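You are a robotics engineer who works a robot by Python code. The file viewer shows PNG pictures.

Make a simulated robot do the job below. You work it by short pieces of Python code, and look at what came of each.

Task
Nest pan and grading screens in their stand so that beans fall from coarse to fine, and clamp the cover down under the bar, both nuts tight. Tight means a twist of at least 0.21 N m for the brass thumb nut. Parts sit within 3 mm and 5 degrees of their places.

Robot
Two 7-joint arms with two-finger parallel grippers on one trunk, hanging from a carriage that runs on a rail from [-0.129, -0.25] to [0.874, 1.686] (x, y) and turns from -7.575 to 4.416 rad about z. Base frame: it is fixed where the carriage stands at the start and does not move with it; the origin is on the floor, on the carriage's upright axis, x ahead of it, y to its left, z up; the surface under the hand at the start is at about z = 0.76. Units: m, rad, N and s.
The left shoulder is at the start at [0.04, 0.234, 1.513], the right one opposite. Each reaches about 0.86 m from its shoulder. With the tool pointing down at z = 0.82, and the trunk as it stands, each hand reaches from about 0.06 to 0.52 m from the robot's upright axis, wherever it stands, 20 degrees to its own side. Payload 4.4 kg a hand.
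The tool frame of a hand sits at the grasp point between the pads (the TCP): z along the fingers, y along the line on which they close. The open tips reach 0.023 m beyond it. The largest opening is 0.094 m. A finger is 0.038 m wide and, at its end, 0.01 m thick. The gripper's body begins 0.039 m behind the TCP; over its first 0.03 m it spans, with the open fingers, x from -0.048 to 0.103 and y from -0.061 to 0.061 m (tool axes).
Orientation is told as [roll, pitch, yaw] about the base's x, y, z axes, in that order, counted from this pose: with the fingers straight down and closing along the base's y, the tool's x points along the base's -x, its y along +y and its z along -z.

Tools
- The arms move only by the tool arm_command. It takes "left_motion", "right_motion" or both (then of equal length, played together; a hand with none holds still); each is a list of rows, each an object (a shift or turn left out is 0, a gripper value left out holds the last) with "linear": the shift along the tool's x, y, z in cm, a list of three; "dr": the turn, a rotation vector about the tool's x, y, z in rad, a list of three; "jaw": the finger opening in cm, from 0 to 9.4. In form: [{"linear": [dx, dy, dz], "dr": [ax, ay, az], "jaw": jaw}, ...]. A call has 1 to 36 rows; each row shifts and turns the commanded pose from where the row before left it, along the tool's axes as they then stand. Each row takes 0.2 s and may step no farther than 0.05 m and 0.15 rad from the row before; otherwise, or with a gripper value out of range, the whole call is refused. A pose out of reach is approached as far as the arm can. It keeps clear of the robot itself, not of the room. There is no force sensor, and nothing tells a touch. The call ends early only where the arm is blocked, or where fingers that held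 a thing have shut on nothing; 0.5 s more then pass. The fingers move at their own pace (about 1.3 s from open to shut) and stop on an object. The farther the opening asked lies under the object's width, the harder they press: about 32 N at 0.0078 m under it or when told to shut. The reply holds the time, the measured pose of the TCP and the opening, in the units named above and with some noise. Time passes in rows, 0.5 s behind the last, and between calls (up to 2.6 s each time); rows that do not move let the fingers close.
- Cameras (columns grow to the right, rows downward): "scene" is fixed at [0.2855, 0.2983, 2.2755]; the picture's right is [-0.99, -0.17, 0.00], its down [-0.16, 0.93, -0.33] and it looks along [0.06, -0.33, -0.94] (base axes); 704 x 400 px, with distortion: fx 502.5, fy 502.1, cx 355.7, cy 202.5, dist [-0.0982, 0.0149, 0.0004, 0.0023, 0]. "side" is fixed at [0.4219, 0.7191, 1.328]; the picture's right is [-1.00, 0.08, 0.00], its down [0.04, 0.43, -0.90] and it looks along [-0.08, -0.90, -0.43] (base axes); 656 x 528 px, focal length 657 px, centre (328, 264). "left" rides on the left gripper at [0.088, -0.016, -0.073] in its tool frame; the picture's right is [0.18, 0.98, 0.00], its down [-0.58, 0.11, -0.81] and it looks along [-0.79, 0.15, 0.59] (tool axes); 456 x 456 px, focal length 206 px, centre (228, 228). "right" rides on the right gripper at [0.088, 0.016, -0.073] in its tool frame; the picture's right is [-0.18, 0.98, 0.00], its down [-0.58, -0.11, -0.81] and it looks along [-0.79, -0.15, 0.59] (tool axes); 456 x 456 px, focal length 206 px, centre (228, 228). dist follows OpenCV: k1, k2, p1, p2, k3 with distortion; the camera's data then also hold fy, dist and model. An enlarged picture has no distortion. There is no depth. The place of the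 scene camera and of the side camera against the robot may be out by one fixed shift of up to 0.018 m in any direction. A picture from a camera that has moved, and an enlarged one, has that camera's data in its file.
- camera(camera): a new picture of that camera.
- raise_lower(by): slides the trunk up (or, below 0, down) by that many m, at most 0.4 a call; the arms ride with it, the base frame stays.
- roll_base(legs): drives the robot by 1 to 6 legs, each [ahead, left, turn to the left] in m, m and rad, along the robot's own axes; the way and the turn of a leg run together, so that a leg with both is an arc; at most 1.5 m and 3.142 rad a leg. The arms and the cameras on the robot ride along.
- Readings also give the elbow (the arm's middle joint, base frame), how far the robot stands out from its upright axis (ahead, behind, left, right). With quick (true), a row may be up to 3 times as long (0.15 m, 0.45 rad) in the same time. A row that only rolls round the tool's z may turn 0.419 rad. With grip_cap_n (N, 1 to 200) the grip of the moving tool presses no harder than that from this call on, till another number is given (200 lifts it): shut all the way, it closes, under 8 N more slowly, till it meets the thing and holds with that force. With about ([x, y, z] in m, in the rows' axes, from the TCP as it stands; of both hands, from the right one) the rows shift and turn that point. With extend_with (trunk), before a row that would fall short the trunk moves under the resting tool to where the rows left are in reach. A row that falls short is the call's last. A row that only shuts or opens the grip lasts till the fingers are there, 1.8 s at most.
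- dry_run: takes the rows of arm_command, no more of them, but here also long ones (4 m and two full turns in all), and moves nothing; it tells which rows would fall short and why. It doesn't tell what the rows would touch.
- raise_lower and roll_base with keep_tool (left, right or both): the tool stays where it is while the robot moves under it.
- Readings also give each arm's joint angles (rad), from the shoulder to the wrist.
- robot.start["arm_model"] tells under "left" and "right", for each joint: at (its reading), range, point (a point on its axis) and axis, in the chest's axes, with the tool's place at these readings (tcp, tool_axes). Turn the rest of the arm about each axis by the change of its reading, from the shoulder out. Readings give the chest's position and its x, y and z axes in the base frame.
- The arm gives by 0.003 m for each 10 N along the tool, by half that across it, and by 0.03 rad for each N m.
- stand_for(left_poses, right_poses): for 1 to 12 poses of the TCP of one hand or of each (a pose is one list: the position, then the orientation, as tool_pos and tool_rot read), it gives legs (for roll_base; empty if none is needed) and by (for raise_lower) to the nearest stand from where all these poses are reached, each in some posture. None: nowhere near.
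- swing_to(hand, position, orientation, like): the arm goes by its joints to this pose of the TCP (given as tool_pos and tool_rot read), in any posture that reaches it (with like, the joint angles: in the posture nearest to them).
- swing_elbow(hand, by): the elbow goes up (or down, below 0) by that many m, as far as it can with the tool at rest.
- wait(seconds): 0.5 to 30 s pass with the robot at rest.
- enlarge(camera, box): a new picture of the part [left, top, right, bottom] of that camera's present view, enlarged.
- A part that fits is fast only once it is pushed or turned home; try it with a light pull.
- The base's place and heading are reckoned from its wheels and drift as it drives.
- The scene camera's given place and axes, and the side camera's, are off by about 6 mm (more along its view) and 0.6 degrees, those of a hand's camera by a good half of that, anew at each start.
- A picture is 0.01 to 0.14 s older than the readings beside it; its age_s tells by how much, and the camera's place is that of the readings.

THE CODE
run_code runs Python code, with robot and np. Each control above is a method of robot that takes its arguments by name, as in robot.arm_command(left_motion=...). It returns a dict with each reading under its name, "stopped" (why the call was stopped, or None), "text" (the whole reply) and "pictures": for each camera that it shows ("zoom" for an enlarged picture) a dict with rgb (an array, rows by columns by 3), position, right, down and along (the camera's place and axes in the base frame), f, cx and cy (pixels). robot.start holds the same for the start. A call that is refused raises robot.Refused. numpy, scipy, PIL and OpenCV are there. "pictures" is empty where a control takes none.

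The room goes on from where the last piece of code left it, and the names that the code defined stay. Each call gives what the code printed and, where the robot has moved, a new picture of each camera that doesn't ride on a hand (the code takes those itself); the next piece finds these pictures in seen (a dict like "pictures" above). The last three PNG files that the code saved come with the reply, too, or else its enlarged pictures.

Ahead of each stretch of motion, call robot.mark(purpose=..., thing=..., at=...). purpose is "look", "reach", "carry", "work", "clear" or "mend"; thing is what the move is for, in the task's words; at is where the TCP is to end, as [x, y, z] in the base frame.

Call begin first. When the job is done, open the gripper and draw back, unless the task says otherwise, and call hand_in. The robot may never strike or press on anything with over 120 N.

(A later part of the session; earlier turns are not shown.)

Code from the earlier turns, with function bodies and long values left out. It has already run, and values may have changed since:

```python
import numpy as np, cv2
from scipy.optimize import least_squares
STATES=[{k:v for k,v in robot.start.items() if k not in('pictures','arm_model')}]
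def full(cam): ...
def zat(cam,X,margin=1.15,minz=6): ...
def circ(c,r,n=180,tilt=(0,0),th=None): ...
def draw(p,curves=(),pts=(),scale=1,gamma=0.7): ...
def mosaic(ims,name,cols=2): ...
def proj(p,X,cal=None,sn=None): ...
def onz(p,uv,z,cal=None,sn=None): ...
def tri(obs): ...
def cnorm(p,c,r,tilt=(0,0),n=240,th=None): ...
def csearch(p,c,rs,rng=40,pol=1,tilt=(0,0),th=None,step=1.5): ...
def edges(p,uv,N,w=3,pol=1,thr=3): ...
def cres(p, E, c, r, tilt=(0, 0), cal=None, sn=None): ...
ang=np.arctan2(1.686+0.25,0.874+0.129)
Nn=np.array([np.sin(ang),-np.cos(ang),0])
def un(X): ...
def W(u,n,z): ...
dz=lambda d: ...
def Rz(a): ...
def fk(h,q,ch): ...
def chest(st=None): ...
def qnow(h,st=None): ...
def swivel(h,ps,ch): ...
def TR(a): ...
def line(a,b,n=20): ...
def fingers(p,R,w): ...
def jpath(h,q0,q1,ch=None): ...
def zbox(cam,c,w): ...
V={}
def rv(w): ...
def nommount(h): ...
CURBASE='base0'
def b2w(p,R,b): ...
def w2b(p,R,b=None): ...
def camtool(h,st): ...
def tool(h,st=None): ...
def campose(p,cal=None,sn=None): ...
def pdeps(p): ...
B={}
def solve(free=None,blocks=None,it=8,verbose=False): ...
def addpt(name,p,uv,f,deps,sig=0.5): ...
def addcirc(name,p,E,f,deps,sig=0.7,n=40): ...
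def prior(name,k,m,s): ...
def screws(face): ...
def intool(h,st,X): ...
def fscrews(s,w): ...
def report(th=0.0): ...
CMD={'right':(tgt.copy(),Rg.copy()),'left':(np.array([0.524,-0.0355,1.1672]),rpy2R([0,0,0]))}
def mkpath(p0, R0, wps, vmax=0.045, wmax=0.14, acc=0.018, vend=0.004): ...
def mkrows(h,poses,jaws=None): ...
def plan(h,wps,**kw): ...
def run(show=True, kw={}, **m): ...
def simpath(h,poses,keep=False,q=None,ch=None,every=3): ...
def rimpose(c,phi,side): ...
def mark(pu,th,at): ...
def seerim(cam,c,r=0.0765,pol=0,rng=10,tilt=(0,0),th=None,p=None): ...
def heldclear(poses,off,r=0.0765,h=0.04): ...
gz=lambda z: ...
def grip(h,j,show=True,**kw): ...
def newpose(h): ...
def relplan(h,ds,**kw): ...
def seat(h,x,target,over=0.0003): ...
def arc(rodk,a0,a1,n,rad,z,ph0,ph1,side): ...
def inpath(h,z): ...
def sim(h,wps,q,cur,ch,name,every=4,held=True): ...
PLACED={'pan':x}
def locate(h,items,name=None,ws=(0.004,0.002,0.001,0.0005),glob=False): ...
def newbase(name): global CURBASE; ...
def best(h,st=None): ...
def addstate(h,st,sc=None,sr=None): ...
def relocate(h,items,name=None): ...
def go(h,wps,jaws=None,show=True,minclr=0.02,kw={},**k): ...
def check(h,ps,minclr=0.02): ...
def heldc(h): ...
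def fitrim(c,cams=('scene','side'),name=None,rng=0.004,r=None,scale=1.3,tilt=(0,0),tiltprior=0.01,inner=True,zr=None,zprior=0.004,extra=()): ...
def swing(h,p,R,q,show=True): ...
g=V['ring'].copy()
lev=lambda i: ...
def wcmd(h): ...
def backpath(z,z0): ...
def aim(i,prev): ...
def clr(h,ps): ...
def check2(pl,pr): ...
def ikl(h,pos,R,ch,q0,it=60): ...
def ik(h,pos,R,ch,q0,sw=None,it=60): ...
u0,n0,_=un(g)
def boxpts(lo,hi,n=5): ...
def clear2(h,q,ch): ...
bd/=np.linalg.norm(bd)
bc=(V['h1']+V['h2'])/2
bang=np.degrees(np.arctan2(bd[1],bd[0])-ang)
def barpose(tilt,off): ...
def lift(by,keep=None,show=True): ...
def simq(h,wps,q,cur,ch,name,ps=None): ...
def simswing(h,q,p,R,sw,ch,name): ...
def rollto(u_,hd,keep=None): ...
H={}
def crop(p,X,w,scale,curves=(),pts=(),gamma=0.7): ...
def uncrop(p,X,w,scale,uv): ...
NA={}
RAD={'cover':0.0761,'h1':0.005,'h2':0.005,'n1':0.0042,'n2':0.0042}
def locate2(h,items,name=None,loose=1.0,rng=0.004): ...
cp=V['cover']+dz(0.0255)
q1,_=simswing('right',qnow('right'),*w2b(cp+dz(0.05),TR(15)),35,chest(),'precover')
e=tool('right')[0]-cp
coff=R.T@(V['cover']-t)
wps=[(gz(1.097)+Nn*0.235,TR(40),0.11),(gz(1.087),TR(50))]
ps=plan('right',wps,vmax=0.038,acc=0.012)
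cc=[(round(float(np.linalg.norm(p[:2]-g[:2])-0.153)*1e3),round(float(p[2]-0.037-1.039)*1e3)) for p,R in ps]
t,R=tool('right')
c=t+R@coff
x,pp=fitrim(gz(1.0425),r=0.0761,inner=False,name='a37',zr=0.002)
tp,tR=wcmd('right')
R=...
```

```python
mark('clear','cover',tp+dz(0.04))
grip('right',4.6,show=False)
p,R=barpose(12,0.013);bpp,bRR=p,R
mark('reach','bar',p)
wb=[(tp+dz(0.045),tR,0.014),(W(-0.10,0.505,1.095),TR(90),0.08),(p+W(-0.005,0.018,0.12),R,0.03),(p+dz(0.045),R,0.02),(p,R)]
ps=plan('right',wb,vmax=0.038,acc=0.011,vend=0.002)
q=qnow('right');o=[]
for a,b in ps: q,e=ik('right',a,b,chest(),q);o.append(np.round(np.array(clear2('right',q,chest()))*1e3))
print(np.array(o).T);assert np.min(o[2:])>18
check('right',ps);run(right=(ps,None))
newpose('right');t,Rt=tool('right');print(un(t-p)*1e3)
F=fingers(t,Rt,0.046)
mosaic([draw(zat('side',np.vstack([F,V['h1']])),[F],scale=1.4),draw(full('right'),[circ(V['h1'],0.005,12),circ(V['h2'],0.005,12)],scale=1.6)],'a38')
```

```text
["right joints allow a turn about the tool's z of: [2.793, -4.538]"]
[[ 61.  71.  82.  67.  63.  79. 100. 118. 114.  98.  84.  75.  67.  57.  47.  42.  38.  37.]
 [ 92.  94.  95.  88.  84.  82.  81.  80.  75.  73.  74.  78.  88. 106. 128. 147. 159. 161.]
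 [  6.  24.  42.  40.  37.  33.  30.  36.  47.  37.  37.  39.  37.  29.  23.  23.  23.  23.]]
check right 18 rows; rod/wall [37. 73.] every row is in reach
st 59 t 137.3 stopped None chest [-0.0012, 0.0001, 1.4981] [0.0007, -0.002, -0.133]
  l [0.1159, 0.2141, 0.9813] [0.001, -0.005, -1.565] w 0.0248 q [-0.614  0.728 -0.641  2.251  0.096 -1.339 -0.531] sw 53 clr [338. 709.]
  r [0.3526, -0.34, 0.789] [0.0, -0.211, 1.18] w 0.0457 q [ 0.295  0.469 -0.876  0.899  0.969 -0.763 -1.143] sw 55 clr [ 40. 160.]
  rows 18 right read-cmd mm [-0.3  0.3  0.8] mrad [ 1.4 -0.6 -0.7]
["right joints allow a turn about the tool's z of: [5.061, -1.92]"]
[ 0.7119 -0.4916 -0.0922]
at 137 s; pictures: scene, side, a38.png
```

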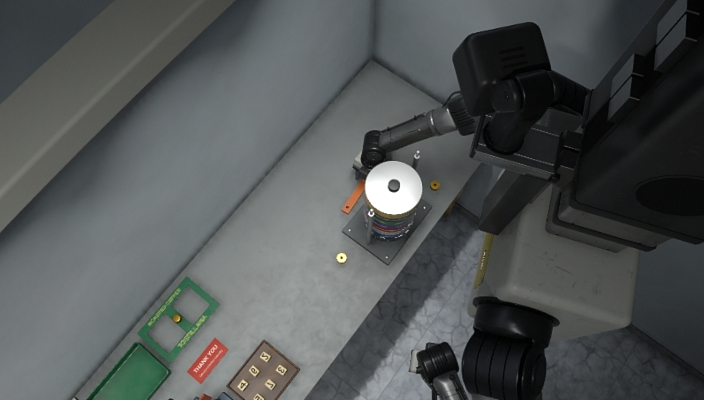

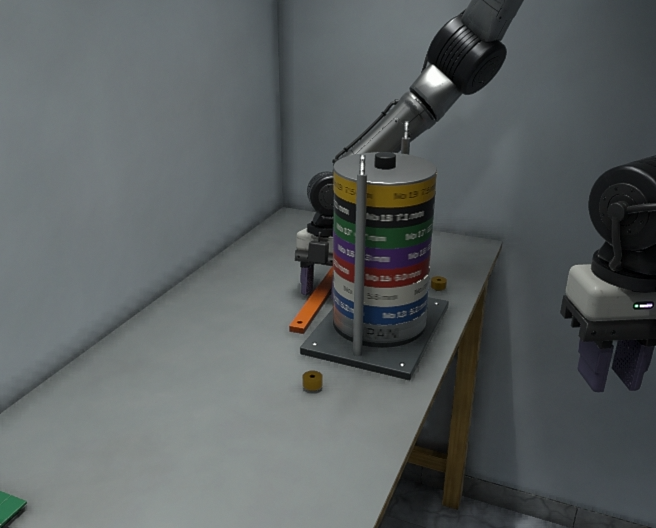

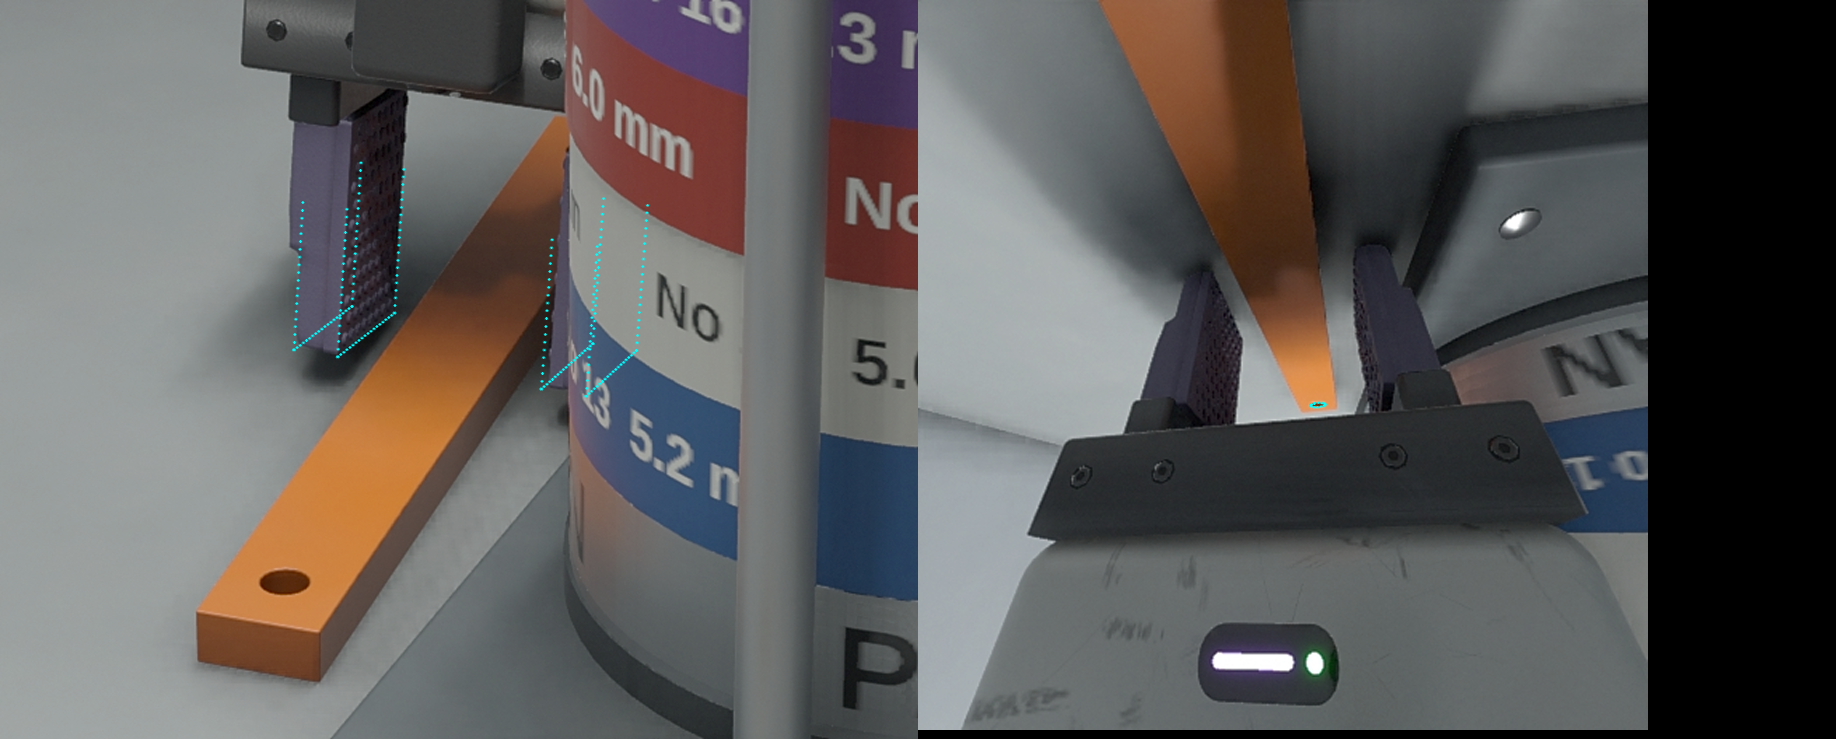

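```python
grip('right',0,show=False);print(STATES[-1]['right_grip_width'])
newpose('right');t,Rt=tool('right');HB={k:Rt.T@(V[k]-t) for k in('h1','h2')};print(HB)
for k in HB: HB[k][1]=0
Rq=Rz(np.radians(-bang));R2=Rq@bRR;p2=gz(1.095+0.012)+Rq@(bpp-bc)
mark('carry','bar',p2-dz(0.034))
lift(0.05,show=False)
def seehole(cam,c,r=0.005,rng=0.005,pol=-1,p=None):
    p=p or zat(cam,circ(c,r));c2,_,s=csearch(p,c,[r],rng*p['f']/np.linalg.norm(campose(p)[1]-c),pol,step=0.75);x=c2[:2]
    for w in(2.5,1.75):
        E=edges(p,*cnorm(p,[*x,c[2]],r,n=48),w,pol,thr=3)
        if len(E)<8: return p,None,0
        f=lambda y:cres(p,E,np.array([*y[:2],c[2]]),y[2]);y=least_squares(f,[*x,r],loss='cauchy',f_scale=0.3,x_scale=1e-3).x;x=y[:2]
    return p,proj(p,[*x,c[2]])[0],s
def hole3(c,cams=('scene','side'),r=0.005,pol=-1,rng=0.005):
    o=[seehole(cam,c,r,rng,pol) for cam in cams];X,e=tri([(p,uv) for p,uv,s in o]);print('hole',X,'-guess',np.round(un(X-c)*1e3,2),'miss',np.round(e,2),[round(float(a[2]),2) for a in o])
    return X,[crop(p,X,*( (180,3) if p['cam']=='side' else (90,6)),[circ(X,r,16)]) for p,uv,s in o]
newpose('right');t,Rt=tool('right');X,ims=hole3(t+Rt@HB['h1'],('scene','side','right'));mosaic(ims,'a39',3)
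```

```text
["right joints allow a turn about the tool's z of: [5.061, -1.92]"]
0.0252
{'h1': array([-0.113 ,  0.    ,  0.0413]), 'h2': array([ 0.0871, -0.0006, -0.0018])}
right best-cmd [-0.8  1.  -0.1]
left best-cmd [ 0.2 -0.8 -0.8]
hole [ 0.3978 -0.2301  0.8213] -guess [-0.28  0.07  0.06] miss [0.09 0.11 0.09] [1.0, 1.0, 1.0]
at 140 s; pictures: scene, side, a39.png
```

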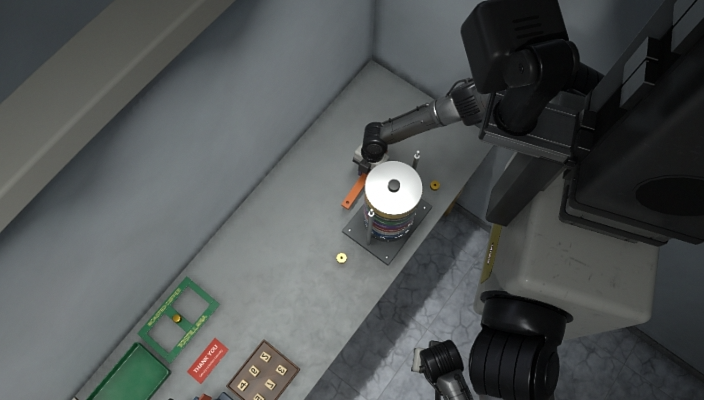

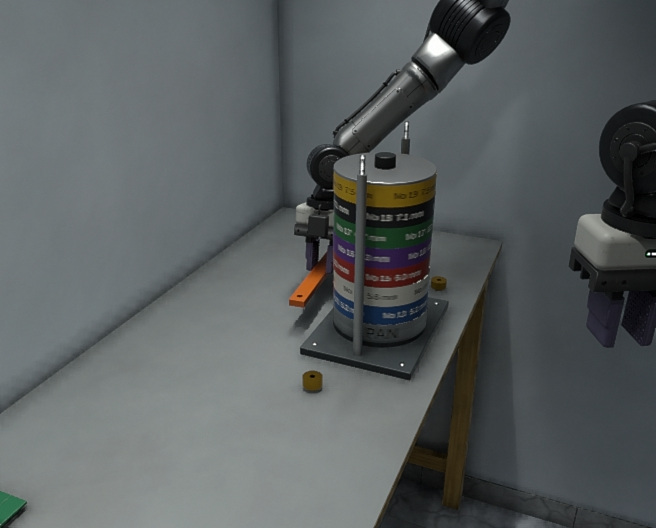

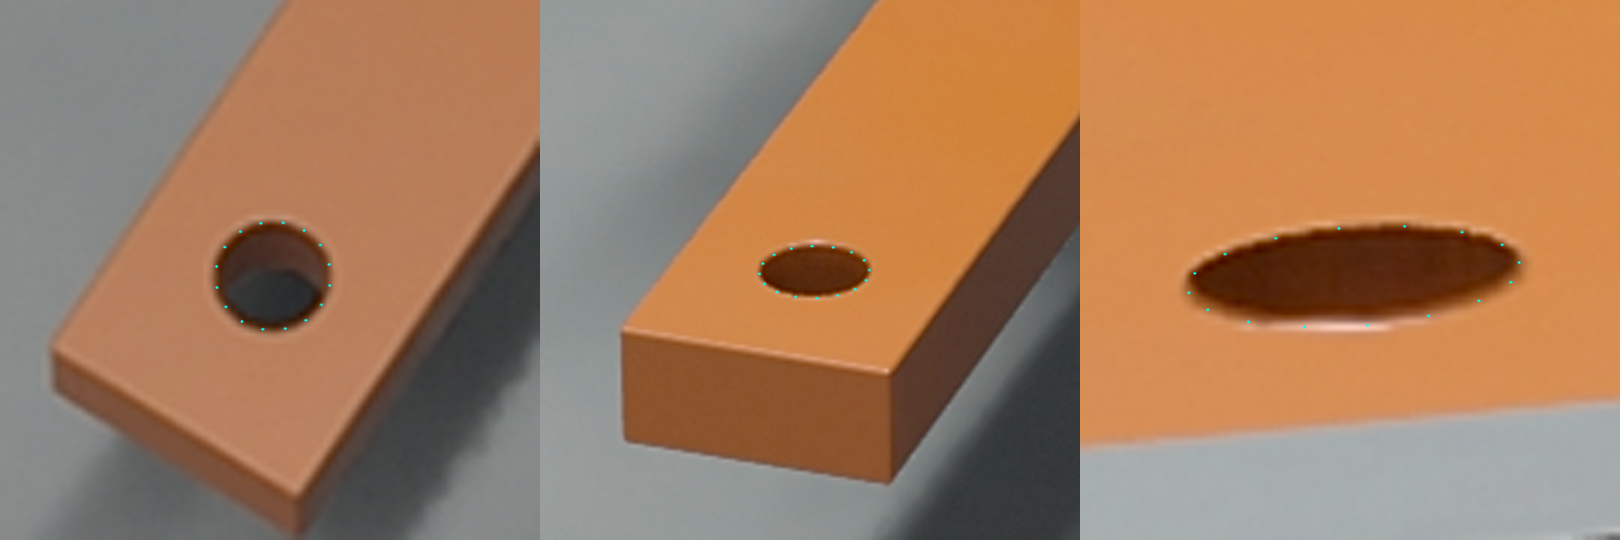

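```python
sdv=V['s1']-V['s2'];sang=np.degrees(np.arctan2(sdv[1],sdv[0])-ang);print(sang)
R2=Rz(np.radians(sang-bang))@bRR;mid=(V['s1']+V['s2'])/2
p2=mid+dz(0.012+0.006)-R2@(HB['h1']+HB['h2'])/2
ps=plan('right',[(bpp+W(0.0,0.03,0.16),bRR,0.05),(bpp+W(0.06,0.035,0.36),R2,0.08),(p2+dz(0.014),R2,0.011),(p2,R2)],vmax=0.036,acc=0.009,vend=0.0015)
q=qnow('right');o=[]
for a,b in ps: q,e=ik('right',a,b,chest(),q);h=un(a+b@HB['h1']);o.append([*np.round(np.array(clear2('right',q,chest()))*1e3),round((h[1]-n0)*1e3),round((h[2]-0.012-1.088)*1e3)])
print(np.array(o).T)
check('right',ps);run(right=(ps,None))
def barstate(name):
    newpose('right');t,Rt=tool('right');ims=[];Xs=[]
    for k,s in(('h1','s1'),('h2','s2')):
        c=t+Rt@HB[k];print(k,'model off',np.round(un(c-V[s])*1e3,2))
        for cam in('side','scene'):
            p,uv,sc_=seehole(cam,c,rng=0.002);ims.append(crop(p,c-dz(0.008),*((180,3) if cam=='side' else (90,6)),[circ(c,0.005,16),circ(V[s],0.003,12)]));Xs.append((p,uv,sc_,c))
            if uv is not None: print('  ',cam,round(float(sc_),2),'off on model z',np.round(un(onz(p,uv,c[2])[0]-V[s])*1e3,2))
    mosaic(ims,name,4);return Xs
Xs=barstate('a40')
```

```text
-0.02444792388349103
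[[  43.   49.   57.   71.   86.  100.  113.  118.  128.  135.  131.  115.   95.   80.   74.   71.   62.   61.]
 [ 154.  143.  129.  111.   97.   85.   78.   73.   70.   68.   62.   54.   45.   38.   33.   31.   32.   32.]
 [  24.   27.   32.   39.   44.   45.   44.   51.   51.   61.   69.   72.   71.   69.   67.   63.   53.   52.]
 [ 124.  128.  134.  142.  149.  154.  157.  160.  162.  160.  144.  113.   79.   46.   19.    2.    0.    0.]
 [-273. -259. -237. -207. -174. -141. -109.  -77.  -44.  -13.   14.   25.   25.   23.   21.   16.    7.    6.]]
check right 18 rows; rod/wall [43. 31.] every row is in reach
st 62 t 143.6 stopped None chest [-0.0003, 0.0004, 1.5478] [0.0007, -0.0019, -0.133]
  l [0.115, 0.2128, 1.0295] [0.001, -0.005, -1.565] w 0.0248 q [-0.613  0.73  -0.642  2.253  0.096 -1.34  -0.529] sw 53 clr [338. 709.]
  r [0.2593, -0.2279, 1.1236] [0.001, -0.211, 1.094] w 0.0252 q [ 0.14   0.846 -0.862  2.262  0.67  -1.419 -0.18 ] sw 64 clr [59. 32.]
  rows 18 right read-cmd mm [-0.3  2.3  1. ] mrad [1.8 0.2 2.1]
["right joints allow a turn about the tool's z of: [3.84, -3.84]"]
h1 model off [ 1.54 -1.15 17.87]
   side 1.0 off on model z [ 0.97 -1.25 17.87]
   scene 0.96 off on model z [ 1.4  -1.34 17.87]
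h2 model off [ 0.86 -0.88 17.99]
at 144 s; pictures: scene, side
```

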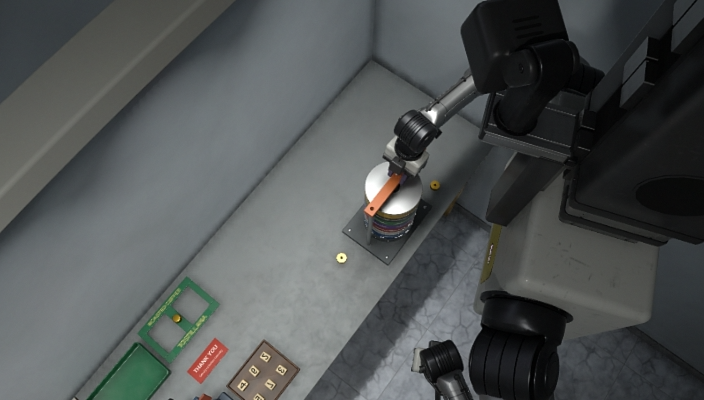

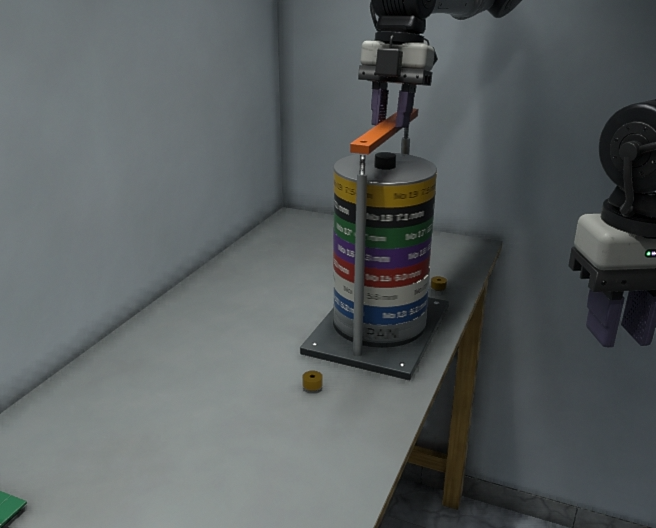

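```python
X1,e=tri([(Xs[0][0],Xs[0][1]),(Xs[1][0],Xs[1][1])]);print(un(X1-V['s1'])*1e3,e)
t,Rt=tool('right');X2=X1+Rt@(HB['h2']-HB['h1'])*0.204/np.linalg.norm(HB['h2']-HB['h1']);print(un(X2-V['s2'])*1e3)
pH=H['side','h1'];cs=onz(pH,[uncrop(pH,V['h1'],180,3,c) for c in[(86,876-540),(350,919-540)]],V['h1'][2])-V['h1'];print('corners along/across',cs@bd,cs@np.cross(bd,[0,0,1]))
def baroutline(a,b,w=0.0125,ext=0.0135):
    d=(a-b)/np.linalg.norm(a-b);s=np.cross(d,[0,0,1.]);C=[]
    for z in(0,-0.012):
        c=[a+d*ext+s*w,a+d*ext-s*w,b-d*ext-s*w,b-d*ext+s*w]
        for i in range(4): C.append(line(c[i]+dz(z),c[(i+1)%4]+dz(z),8 if i%2==0 else 40))
    return np.vstack(C)
O=baroutline(X1,X2);q=zat('side',O);mosaic([draw(q,[O,circ(V['s1'],0.003,12),circ(V['s2'],0.003,12)],scale=2.6)],'a41')
```

```text
[ 1.4353 -1.3885 18.0046] [0.0234 0.0234]
[ 1.4405 -1.116  18.1167]
corners along/across [0.0159 0.0156] [ 0.0124 -0.0132]
at 144 s; pictures: a41.png
```

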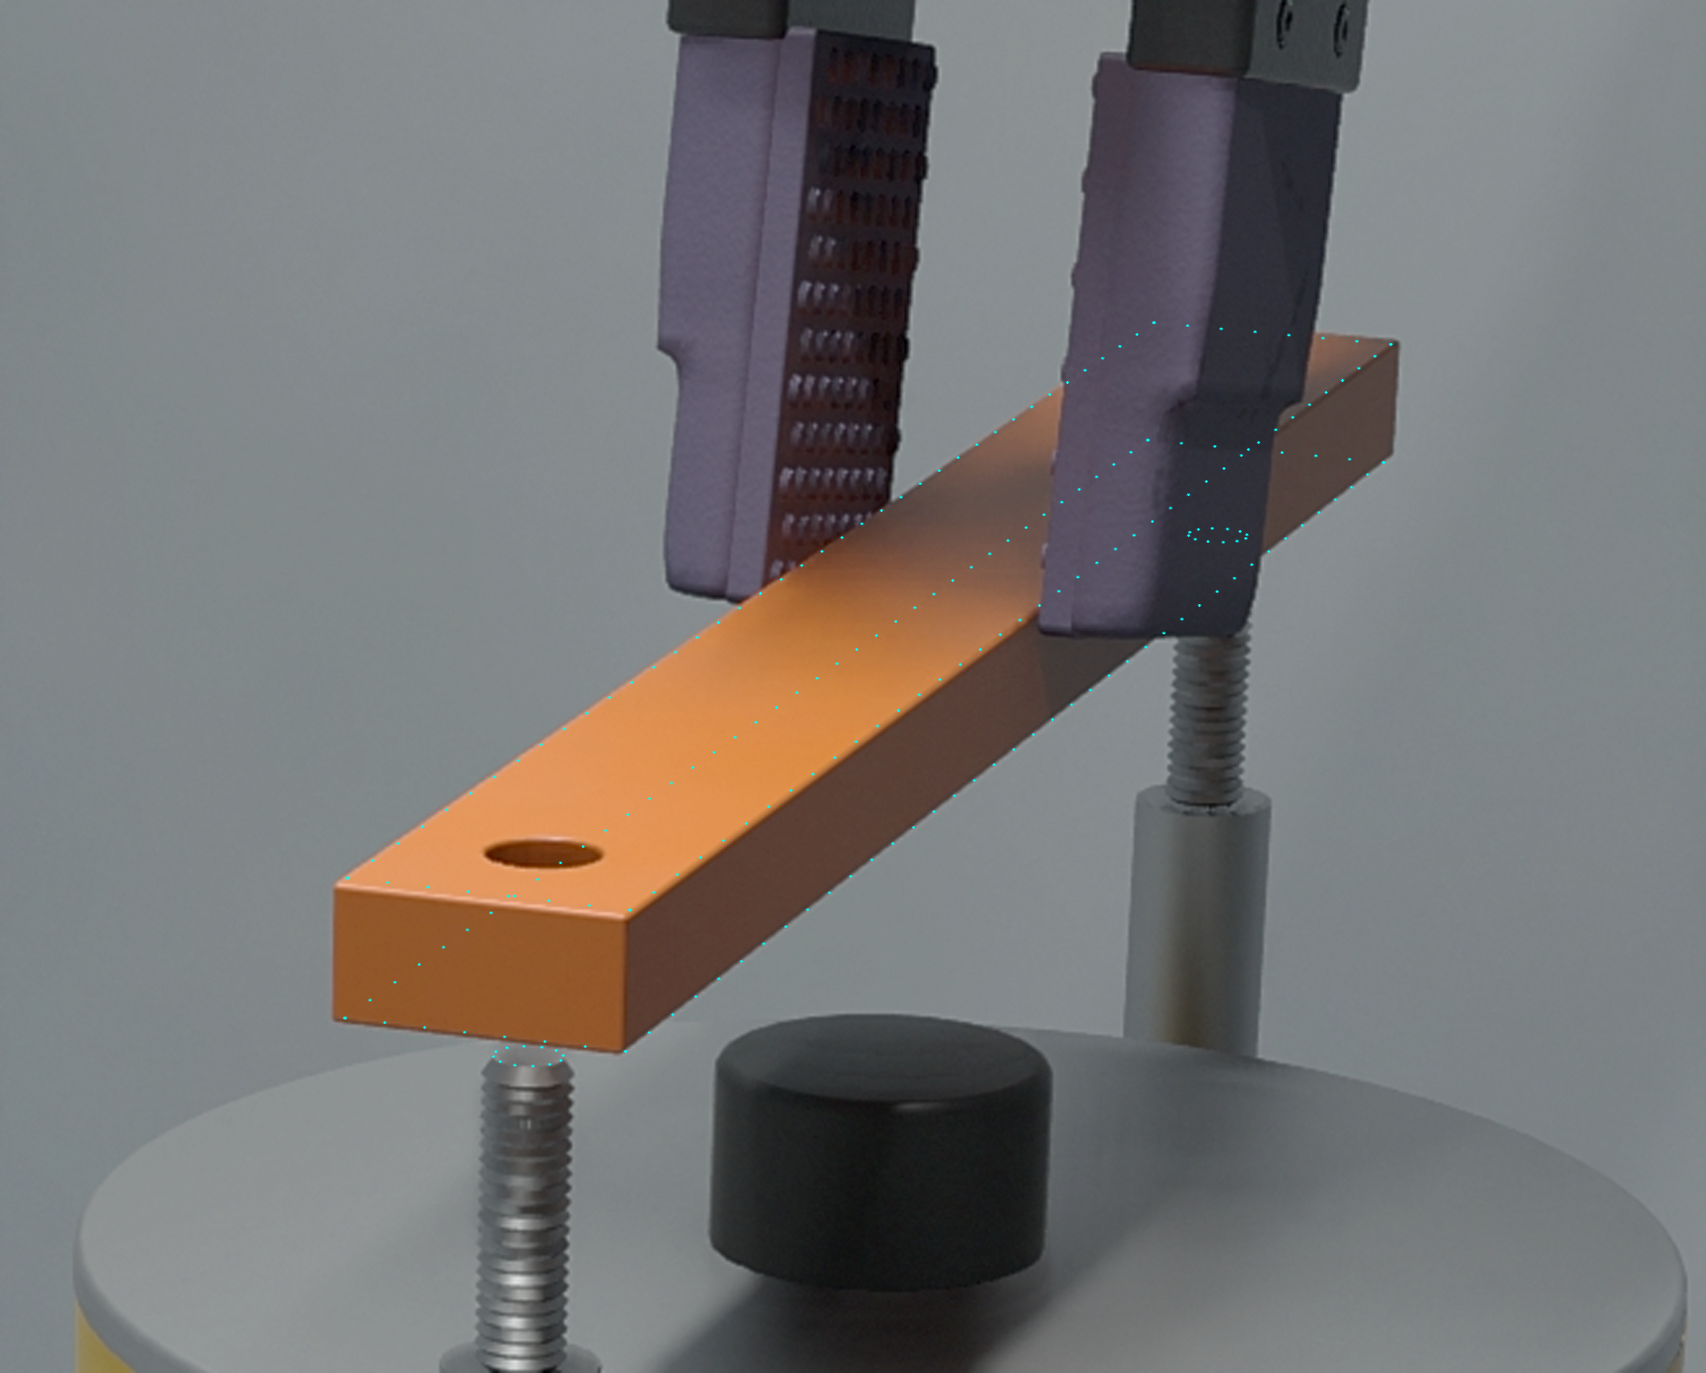

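```python
def nudge(h,d,n=2,show=False,dR=None):
    p,R=CMD[h];Q=Rz(V[CURBASE][2]).T;ss=np.linspace(0,1,n+1)[1:]
    return run(show=show,**{h:([(p+Q@np.array(d)*s,R if dR is None else rv(np.array(dR)*s)@R) for s in ss],None)})
def barnow():
    newpose('right');t,Rt=tool('right');X1,_=hole3(t+Rt@HB['h1'],rng=0.002);X2=X1+Rt@(HB['h2']-HB['h1'])*0.204/np.linalg.norm(HB['h2']-HB['h1'])
    print('h1',un(X1-V['s1'])*1e3,'h2',un(X2-V['s2'])*1e3);return X1,X2
nudge('right',W(-0.0012,0.00105,-0.0038))
X1,X2=barnow()
O=baroutline(X1,X2,0.0128,0.0158);q=zat('side',O);mosaic([draw(q,[O],scale=2)],'a42')
```

```text
["right joints allow a turn about the tool's z of: [3.84, -3.84]"]
hole [ 0.3144 -0.1259  1.1028] -guess [ 0.38 -0.61  0.64] miss [0.02 0.02] [0.87, 1.0]
h1 [-0.4563  0.2173 14.875 ] h2 [-0.4511  0.6252 14.732 ]
at 144 s; pictures: scene, side, a42.png
```

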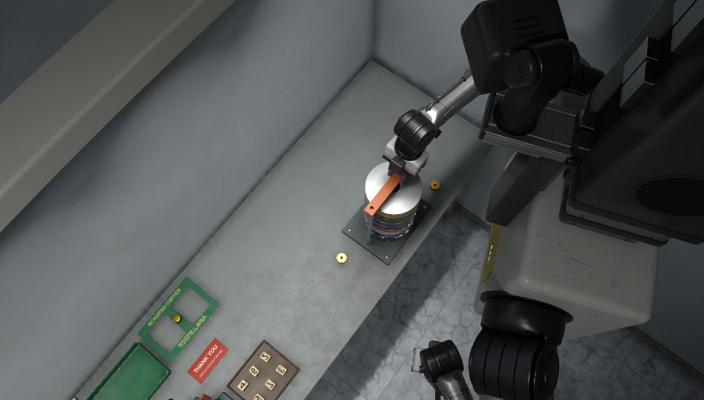

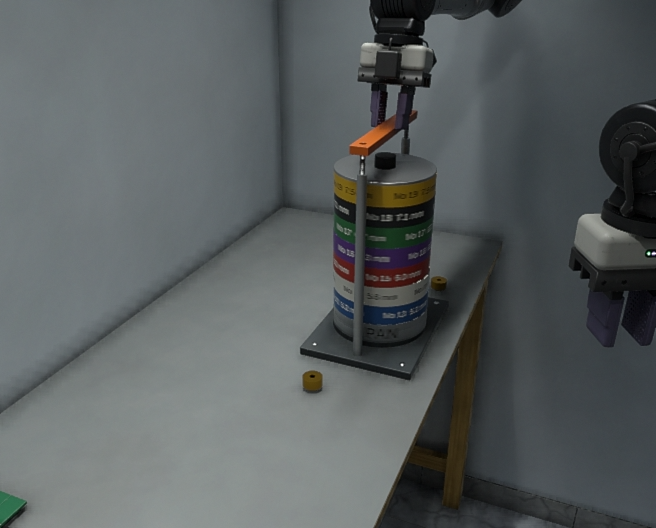

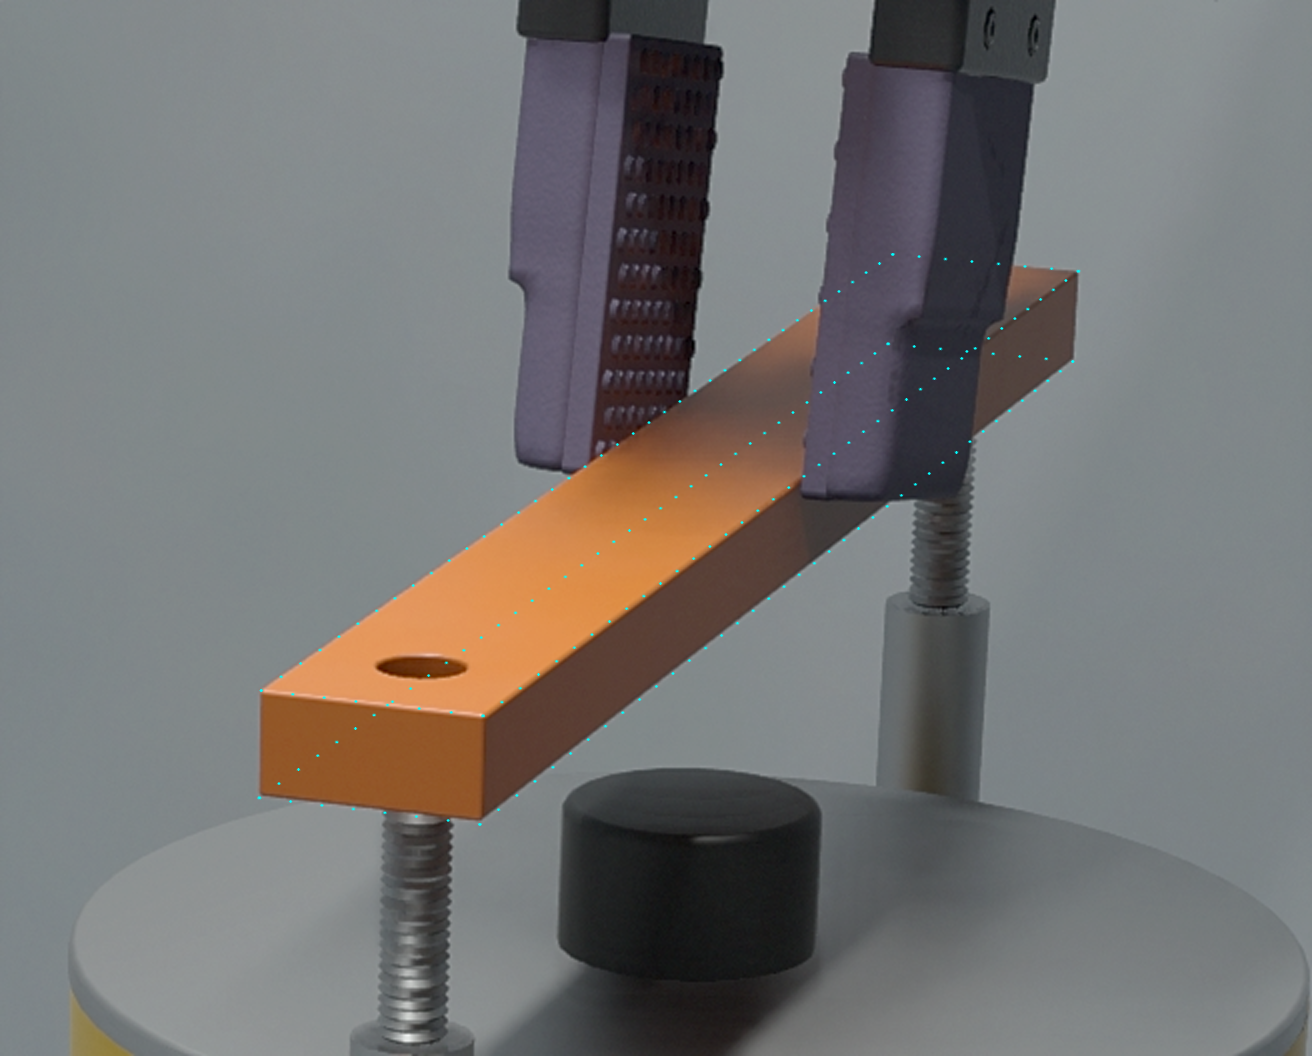

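```python
z0=X1[2]
nudge('right',W(0.0001,-0.0001,-0.009),n=3)
newpose('right');t,Rt=tool('right');c=t+Rt@HB['h1'];X2=t+Rt@HB['h2']
print(un(c-V['s1'])*1e3,un(X2-V['s2'])*1e3)
O=baroutline(c,X2,0.0128,0.0155);q=zat('side',O);mosaic([draw(q,[O],scale=2)],'a43')
```

```text
["right joints allow a turn about the tool's z of: [3.84, -3.84]"]
[-0.2569  0.2189  4.8364] [-0.9431  0.6145  4.9854]
at 145 s; pictures: scene, side, a43.png
```

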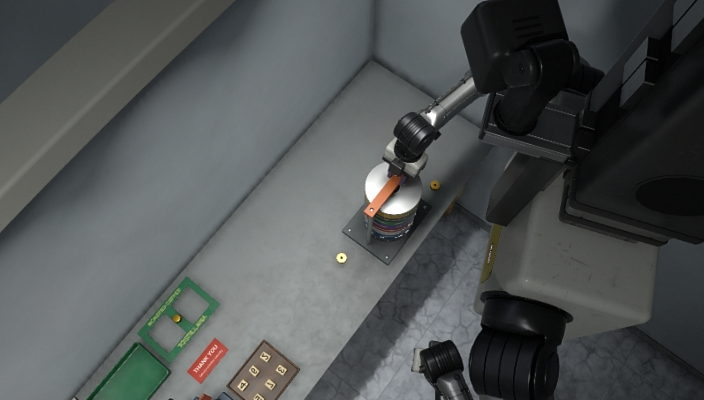

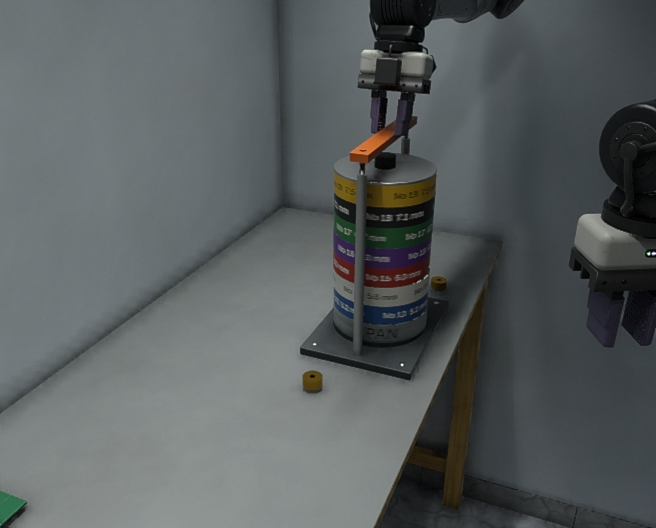

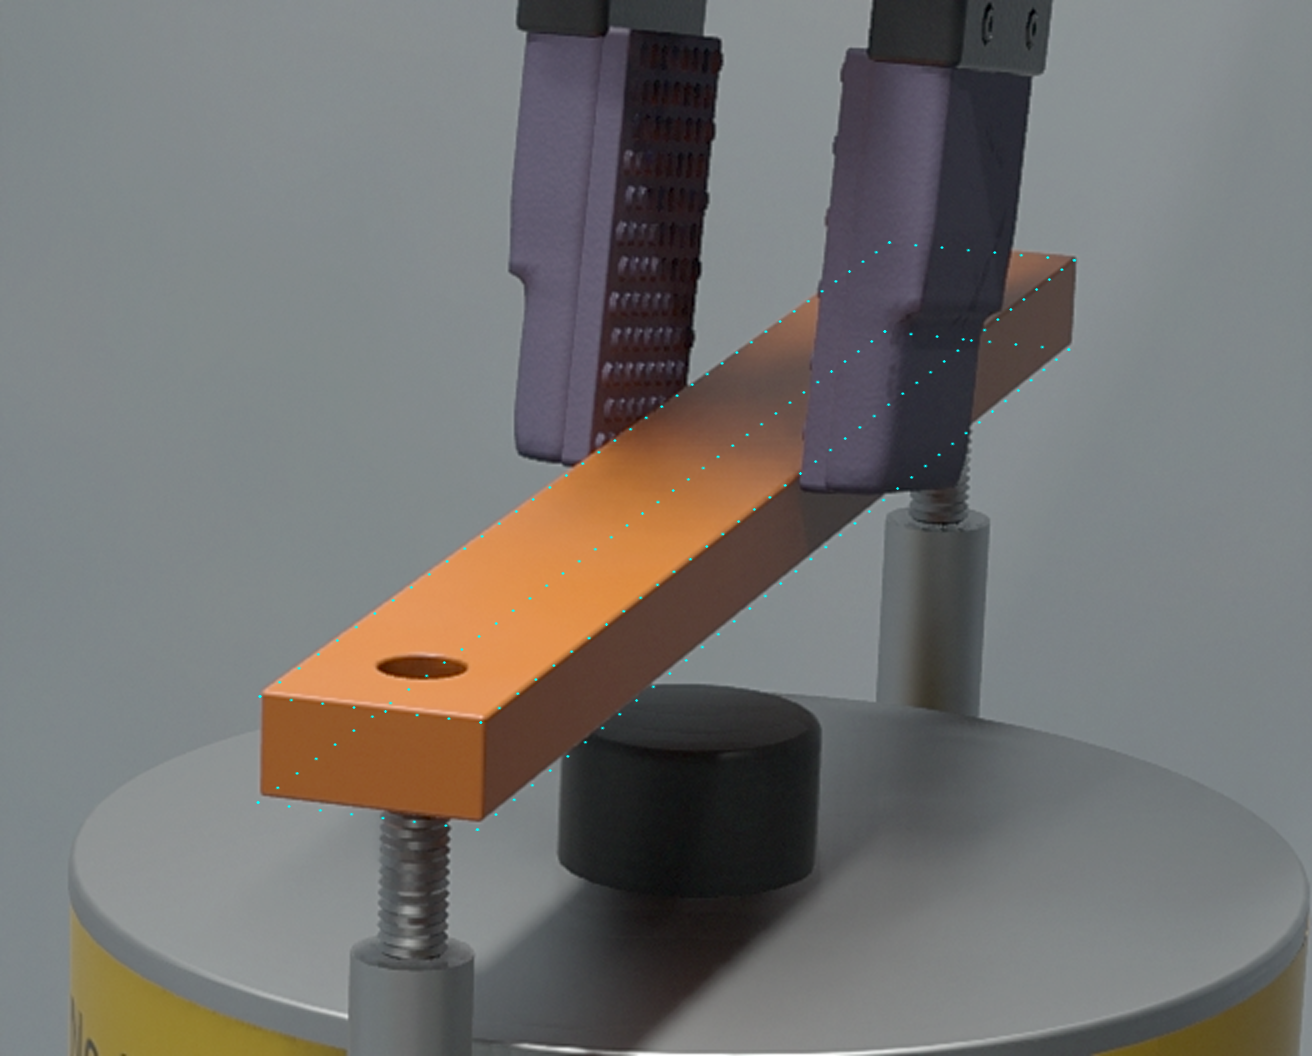

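```python
nudge('right',W(0.0002,-0.0001,-0.0208),n=5,show=True)
newpose('right');t,Rt=tool('right');c=t+Rt@HB['h1'];X2=t+Rt@HB['h2']
print(un(c-V['s1'])*1e3,un(X2-V['s2'])*1e3)
O=baroutline(c,X2,0.0128,0.0155);q=zat('side',O);mosaic([draw(q,[O],scale=2)],'a44')
```

```text
st 65 t 146.8 stopped None chest [-0.0003, 0.0003, 1.5478] [0.0008, -0.002, -0.133]
  l [0.1149, 0.2127, 1.0295] [0.001, -0.005, -1.565] w 0.0248 q [-0.613  0.73  -0.642  2.255  0.096 -1.34  -0.529] sw 53 clr [337. 709.]
  r [0.2593, -0.2313, 1.0895] [0.001, -0.211, 1.094] w 0.0252 q [ 0.113  0.831 -0.883  2.178  0.632 -1.34  -0.216] sw 65 clr [29. 34.]
  rows 5 right read-cmd mm [-0.6  0.1  0.5] mrad [1.8 0.2 2.1]
["right joints allow a turn about the tool's z of: [3.84, -3.84]"]
[ -0.5879  -0.0524 -15.5391] [ -1.2743   0.2654 -15.4761]
at 147 s; pictures: scene, side, a44.png
```

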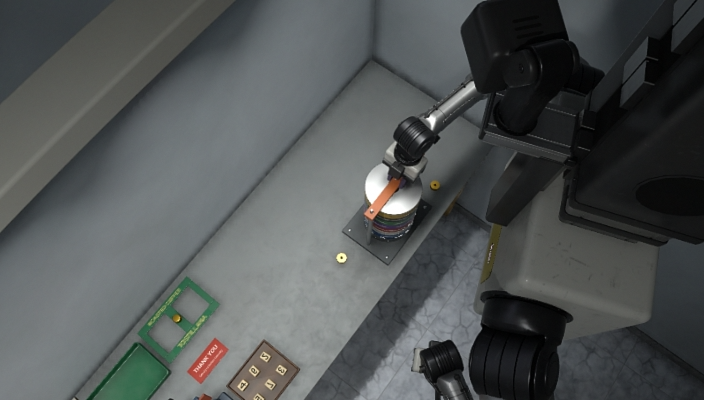

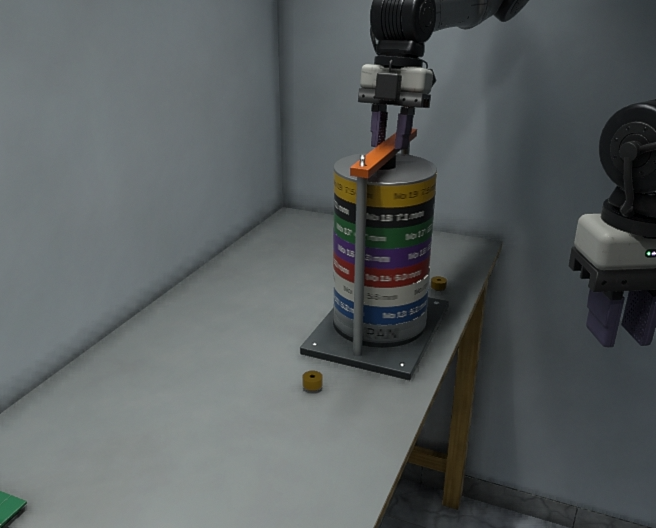

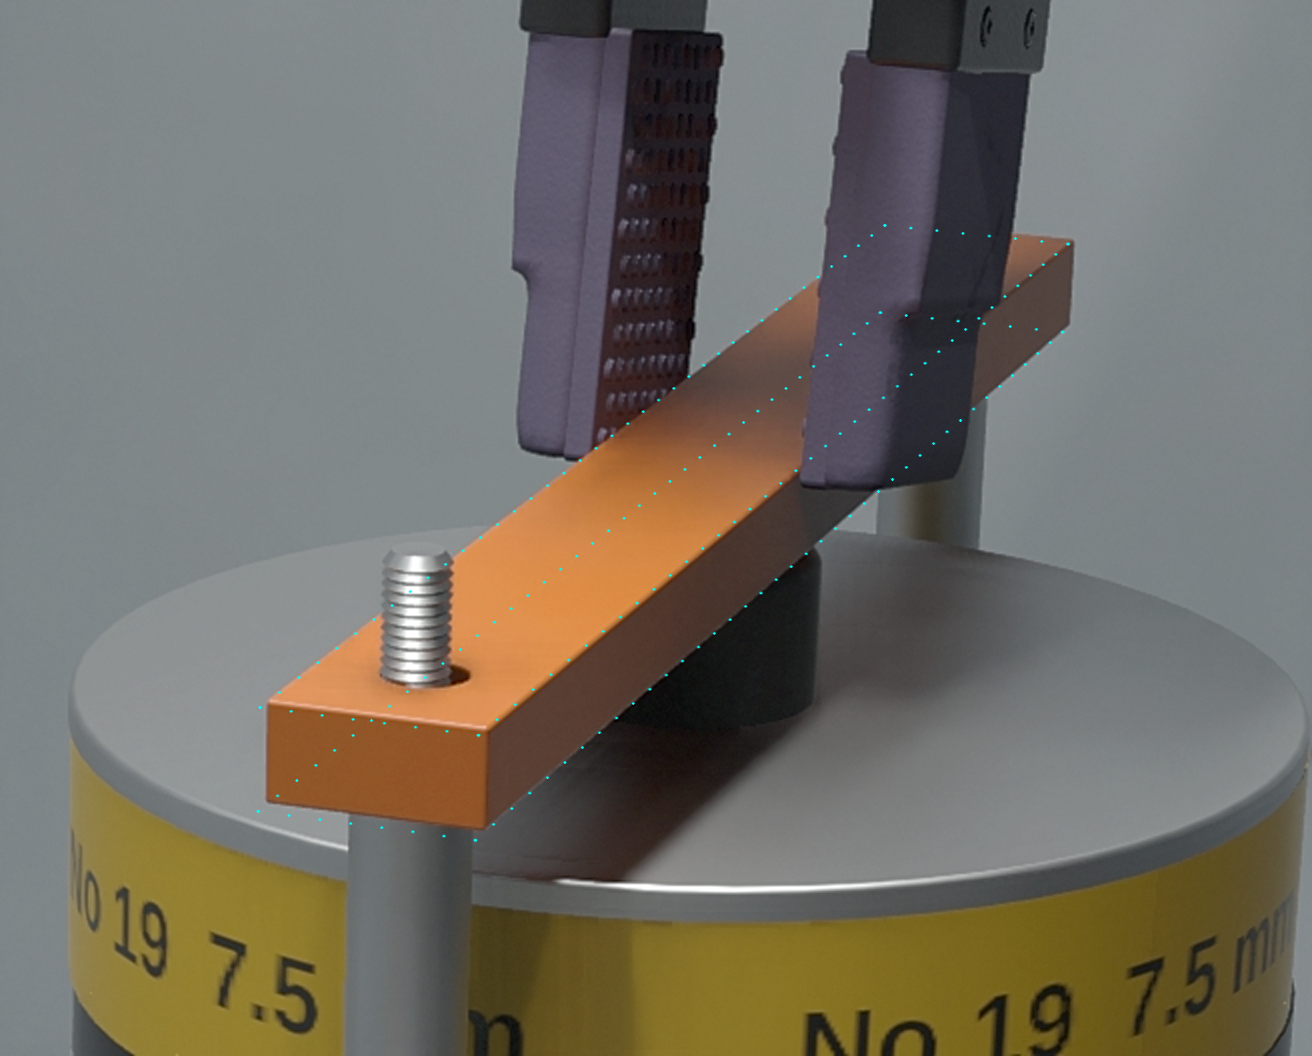

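```python
ZS=1.113
def stroke_sim(h,pos,ch,sw0):
    q0=np.array([0.3,0.5,-0.8,2.0,0.5,-1.6,0.]);R=TR(0);q,e=ik(h,pos,R,ch,q0,np.radians(sw0));q[6]=0;R=fk(h,q,ch)[1];out=[]
    for sg in(1,-1):
        qq=q.copy();cl=[];a=0
        for k in range(1,40):
            q2,e=ik(h,pos,Rz(sg*0.1*k)@R,ch,qq)
            if e>1e-3 or abs(q2[6])>2.9 or q2[5]<-1.98 or q2[1]<-0.38 or k>31: break
            qq=q2;a=0.1*k;cl.append(clear2(h,qq,ch)[1])
        out.append((round(a,1),round(np.degrees(swivel(h,fk(h,qq,ch)[2],ch))),round(min(cl)*1e3) if cl else None,round(qq[5],2),round(qq[6],2)))
    return out
for u0_,hd,z in((0.12,-27,1.50),(0.10,-45,1.52),(0.10,-45,1.62),(0.15,-45,1.60)):
    ch=(W(u0_,0,z),Rz(np.radians(hd)));print('STAND',u0_,hd,z)
    for h,s,n in(('right','s2','n2'),('left','s1','n1')):
        q,e=ik(h,V[n]+dz(0.006),TR(0),ch,np.array([.3,.3,-.6,1,.5,-1,0.]),np.radians(35));print(' ',h,'pick',round(q[3],2),e>1e-3 and 'FAR' or '',np.round(np.array(clear2(h,q,ch))*1e3))
        for sw in(30,55): print('    sw',sw,'ccw,cw:',stroke_sim(h,np.r_[V[s][:2],ZS],ch,sw))
```

```text
STAND 0.12 -27 1.5
  right pick 1.17  [ 33. 173.  53.]
    sw 30 ccw,cw: [(3.1, 69, 43, np.float64(-1.54), np.float64(-2.61)), (0, 30, None, np.float64(-1.98), np.float64(0.0))]
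    sw 55 ccw,cw: [(3.1, 77, 34, np.float64(-1.44), np.float64(-2.86)), (1.5, 31, 76, np.float64(-1.97), np.float64(1.18))]
  left pick 0.61  [ 24. 597.  55.]
    sw 30 ccw,cw: [(0, 30, None, np.float64(-2.06), np.float64(0.0)), (0, 30, None, np.float64(-2.06), np.float64(0.0))]
    sw 55 ccw,cw: [(0.1, 53, 517, np.float64(-1.97), np.float64(0.08)), (3.1, 101, 469, np.float64(-1.5), np.float64(-2.62))]
STAND 0.1 -45 1.52
  right pick 0.85  [ 31. 217.  52.]
    sw 30 ccw,cw: [(0, 30, None, np.float64(-1.99), np.float64(0.0)), (0, 30, None, np.float64(-1.99), np.float64(0.0))]
    sw 55 ccw,cw: [(3.1, 86, 49, np.float64(-1.44), np.float64(-2.78)), (1.4, 33, 115, np.float64(-1.98), np.float64(1.09))]
  left pick 0.89  [ 26. 599.  57.]
    sw 30 ccw,cw: [(0, 30, None, np.float64(-2.05), np.float64(0.0)), (0, 30, None, np.float64(-2.05), np.float64(0.0))]
    sw 55 ccw,cw: [(0.4, 48, 519, np.float64(-1.97), np.float64(0.3)), (3.1, 97, 462, np.float64(-1.47), np.float64(-2.62))]
STAND 0.1 -45 1.62
  right pick 0.43 FAR [152. 117. 170.]
    sw 30 ccw,cw: [(3.1, 77, 89, np.float64(-1.38), np.float64(-2.54)), (2.5, -22, 231, np.float64(-1.67), np.float64(1.78))]
    sw 55 ccw,cw: [(3.1, 92, 75, np.float64(-1.22), np.float64(-2.71)), (3.1, -4, 142, np.float64(-1.74), np.float64(2.3))]
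  left pick 0.17 FAR [ -5. 549.   0.]
    sw 30 ccw,cw: [(1.7, -7, 476, np.float64(-1.67), np.float64(1.18)), (3.1, 85, 486, np.float64(-1.46), np.float64(-2.39))]
    sw 55 ccw,cw: [(3.0, -7, 457, np.float64(-1.67), np.float64(2.13)), (3.1, 102, 467, np.float64(-1.28), np.float64(-2.55))]
STAND 0.15 -45 1.6
  right pick 0.15 FAR [132. 158. 144.]
    sw 30 ccw,cw: [(3.1, 74, 115, np.float64(-1.4), np.float64(-2.59)), (2.8, -26, 250, np.float64(-1.73), np.float64(2.0))]
    sw 55 ccw,cw: [(3.1, 87, 98, np.float64(-1.25), np.float64(-2.78)), (3.1, -2, 161, np.float64(-1.81), np.float64(2.34))]
  left pick 0.15 FAR [-13. 501. -24.]
    sw 30 ccw,cw: [(1.5, -1, 492, np.float64(-1.73), np.float64(1.07)), (3.1, 85, 482, np.float64(-1.5), np.float64(-2.41))]
    sw 55 ccw,cw: [(2.8, -2, 457, np.float64(-1.73), np.float64(2.02)), (3.1, 103, 465, np.float64(-1.32), np.float64(-2.58))]
at 147 s; pictures: none, as the robot has not moved
```

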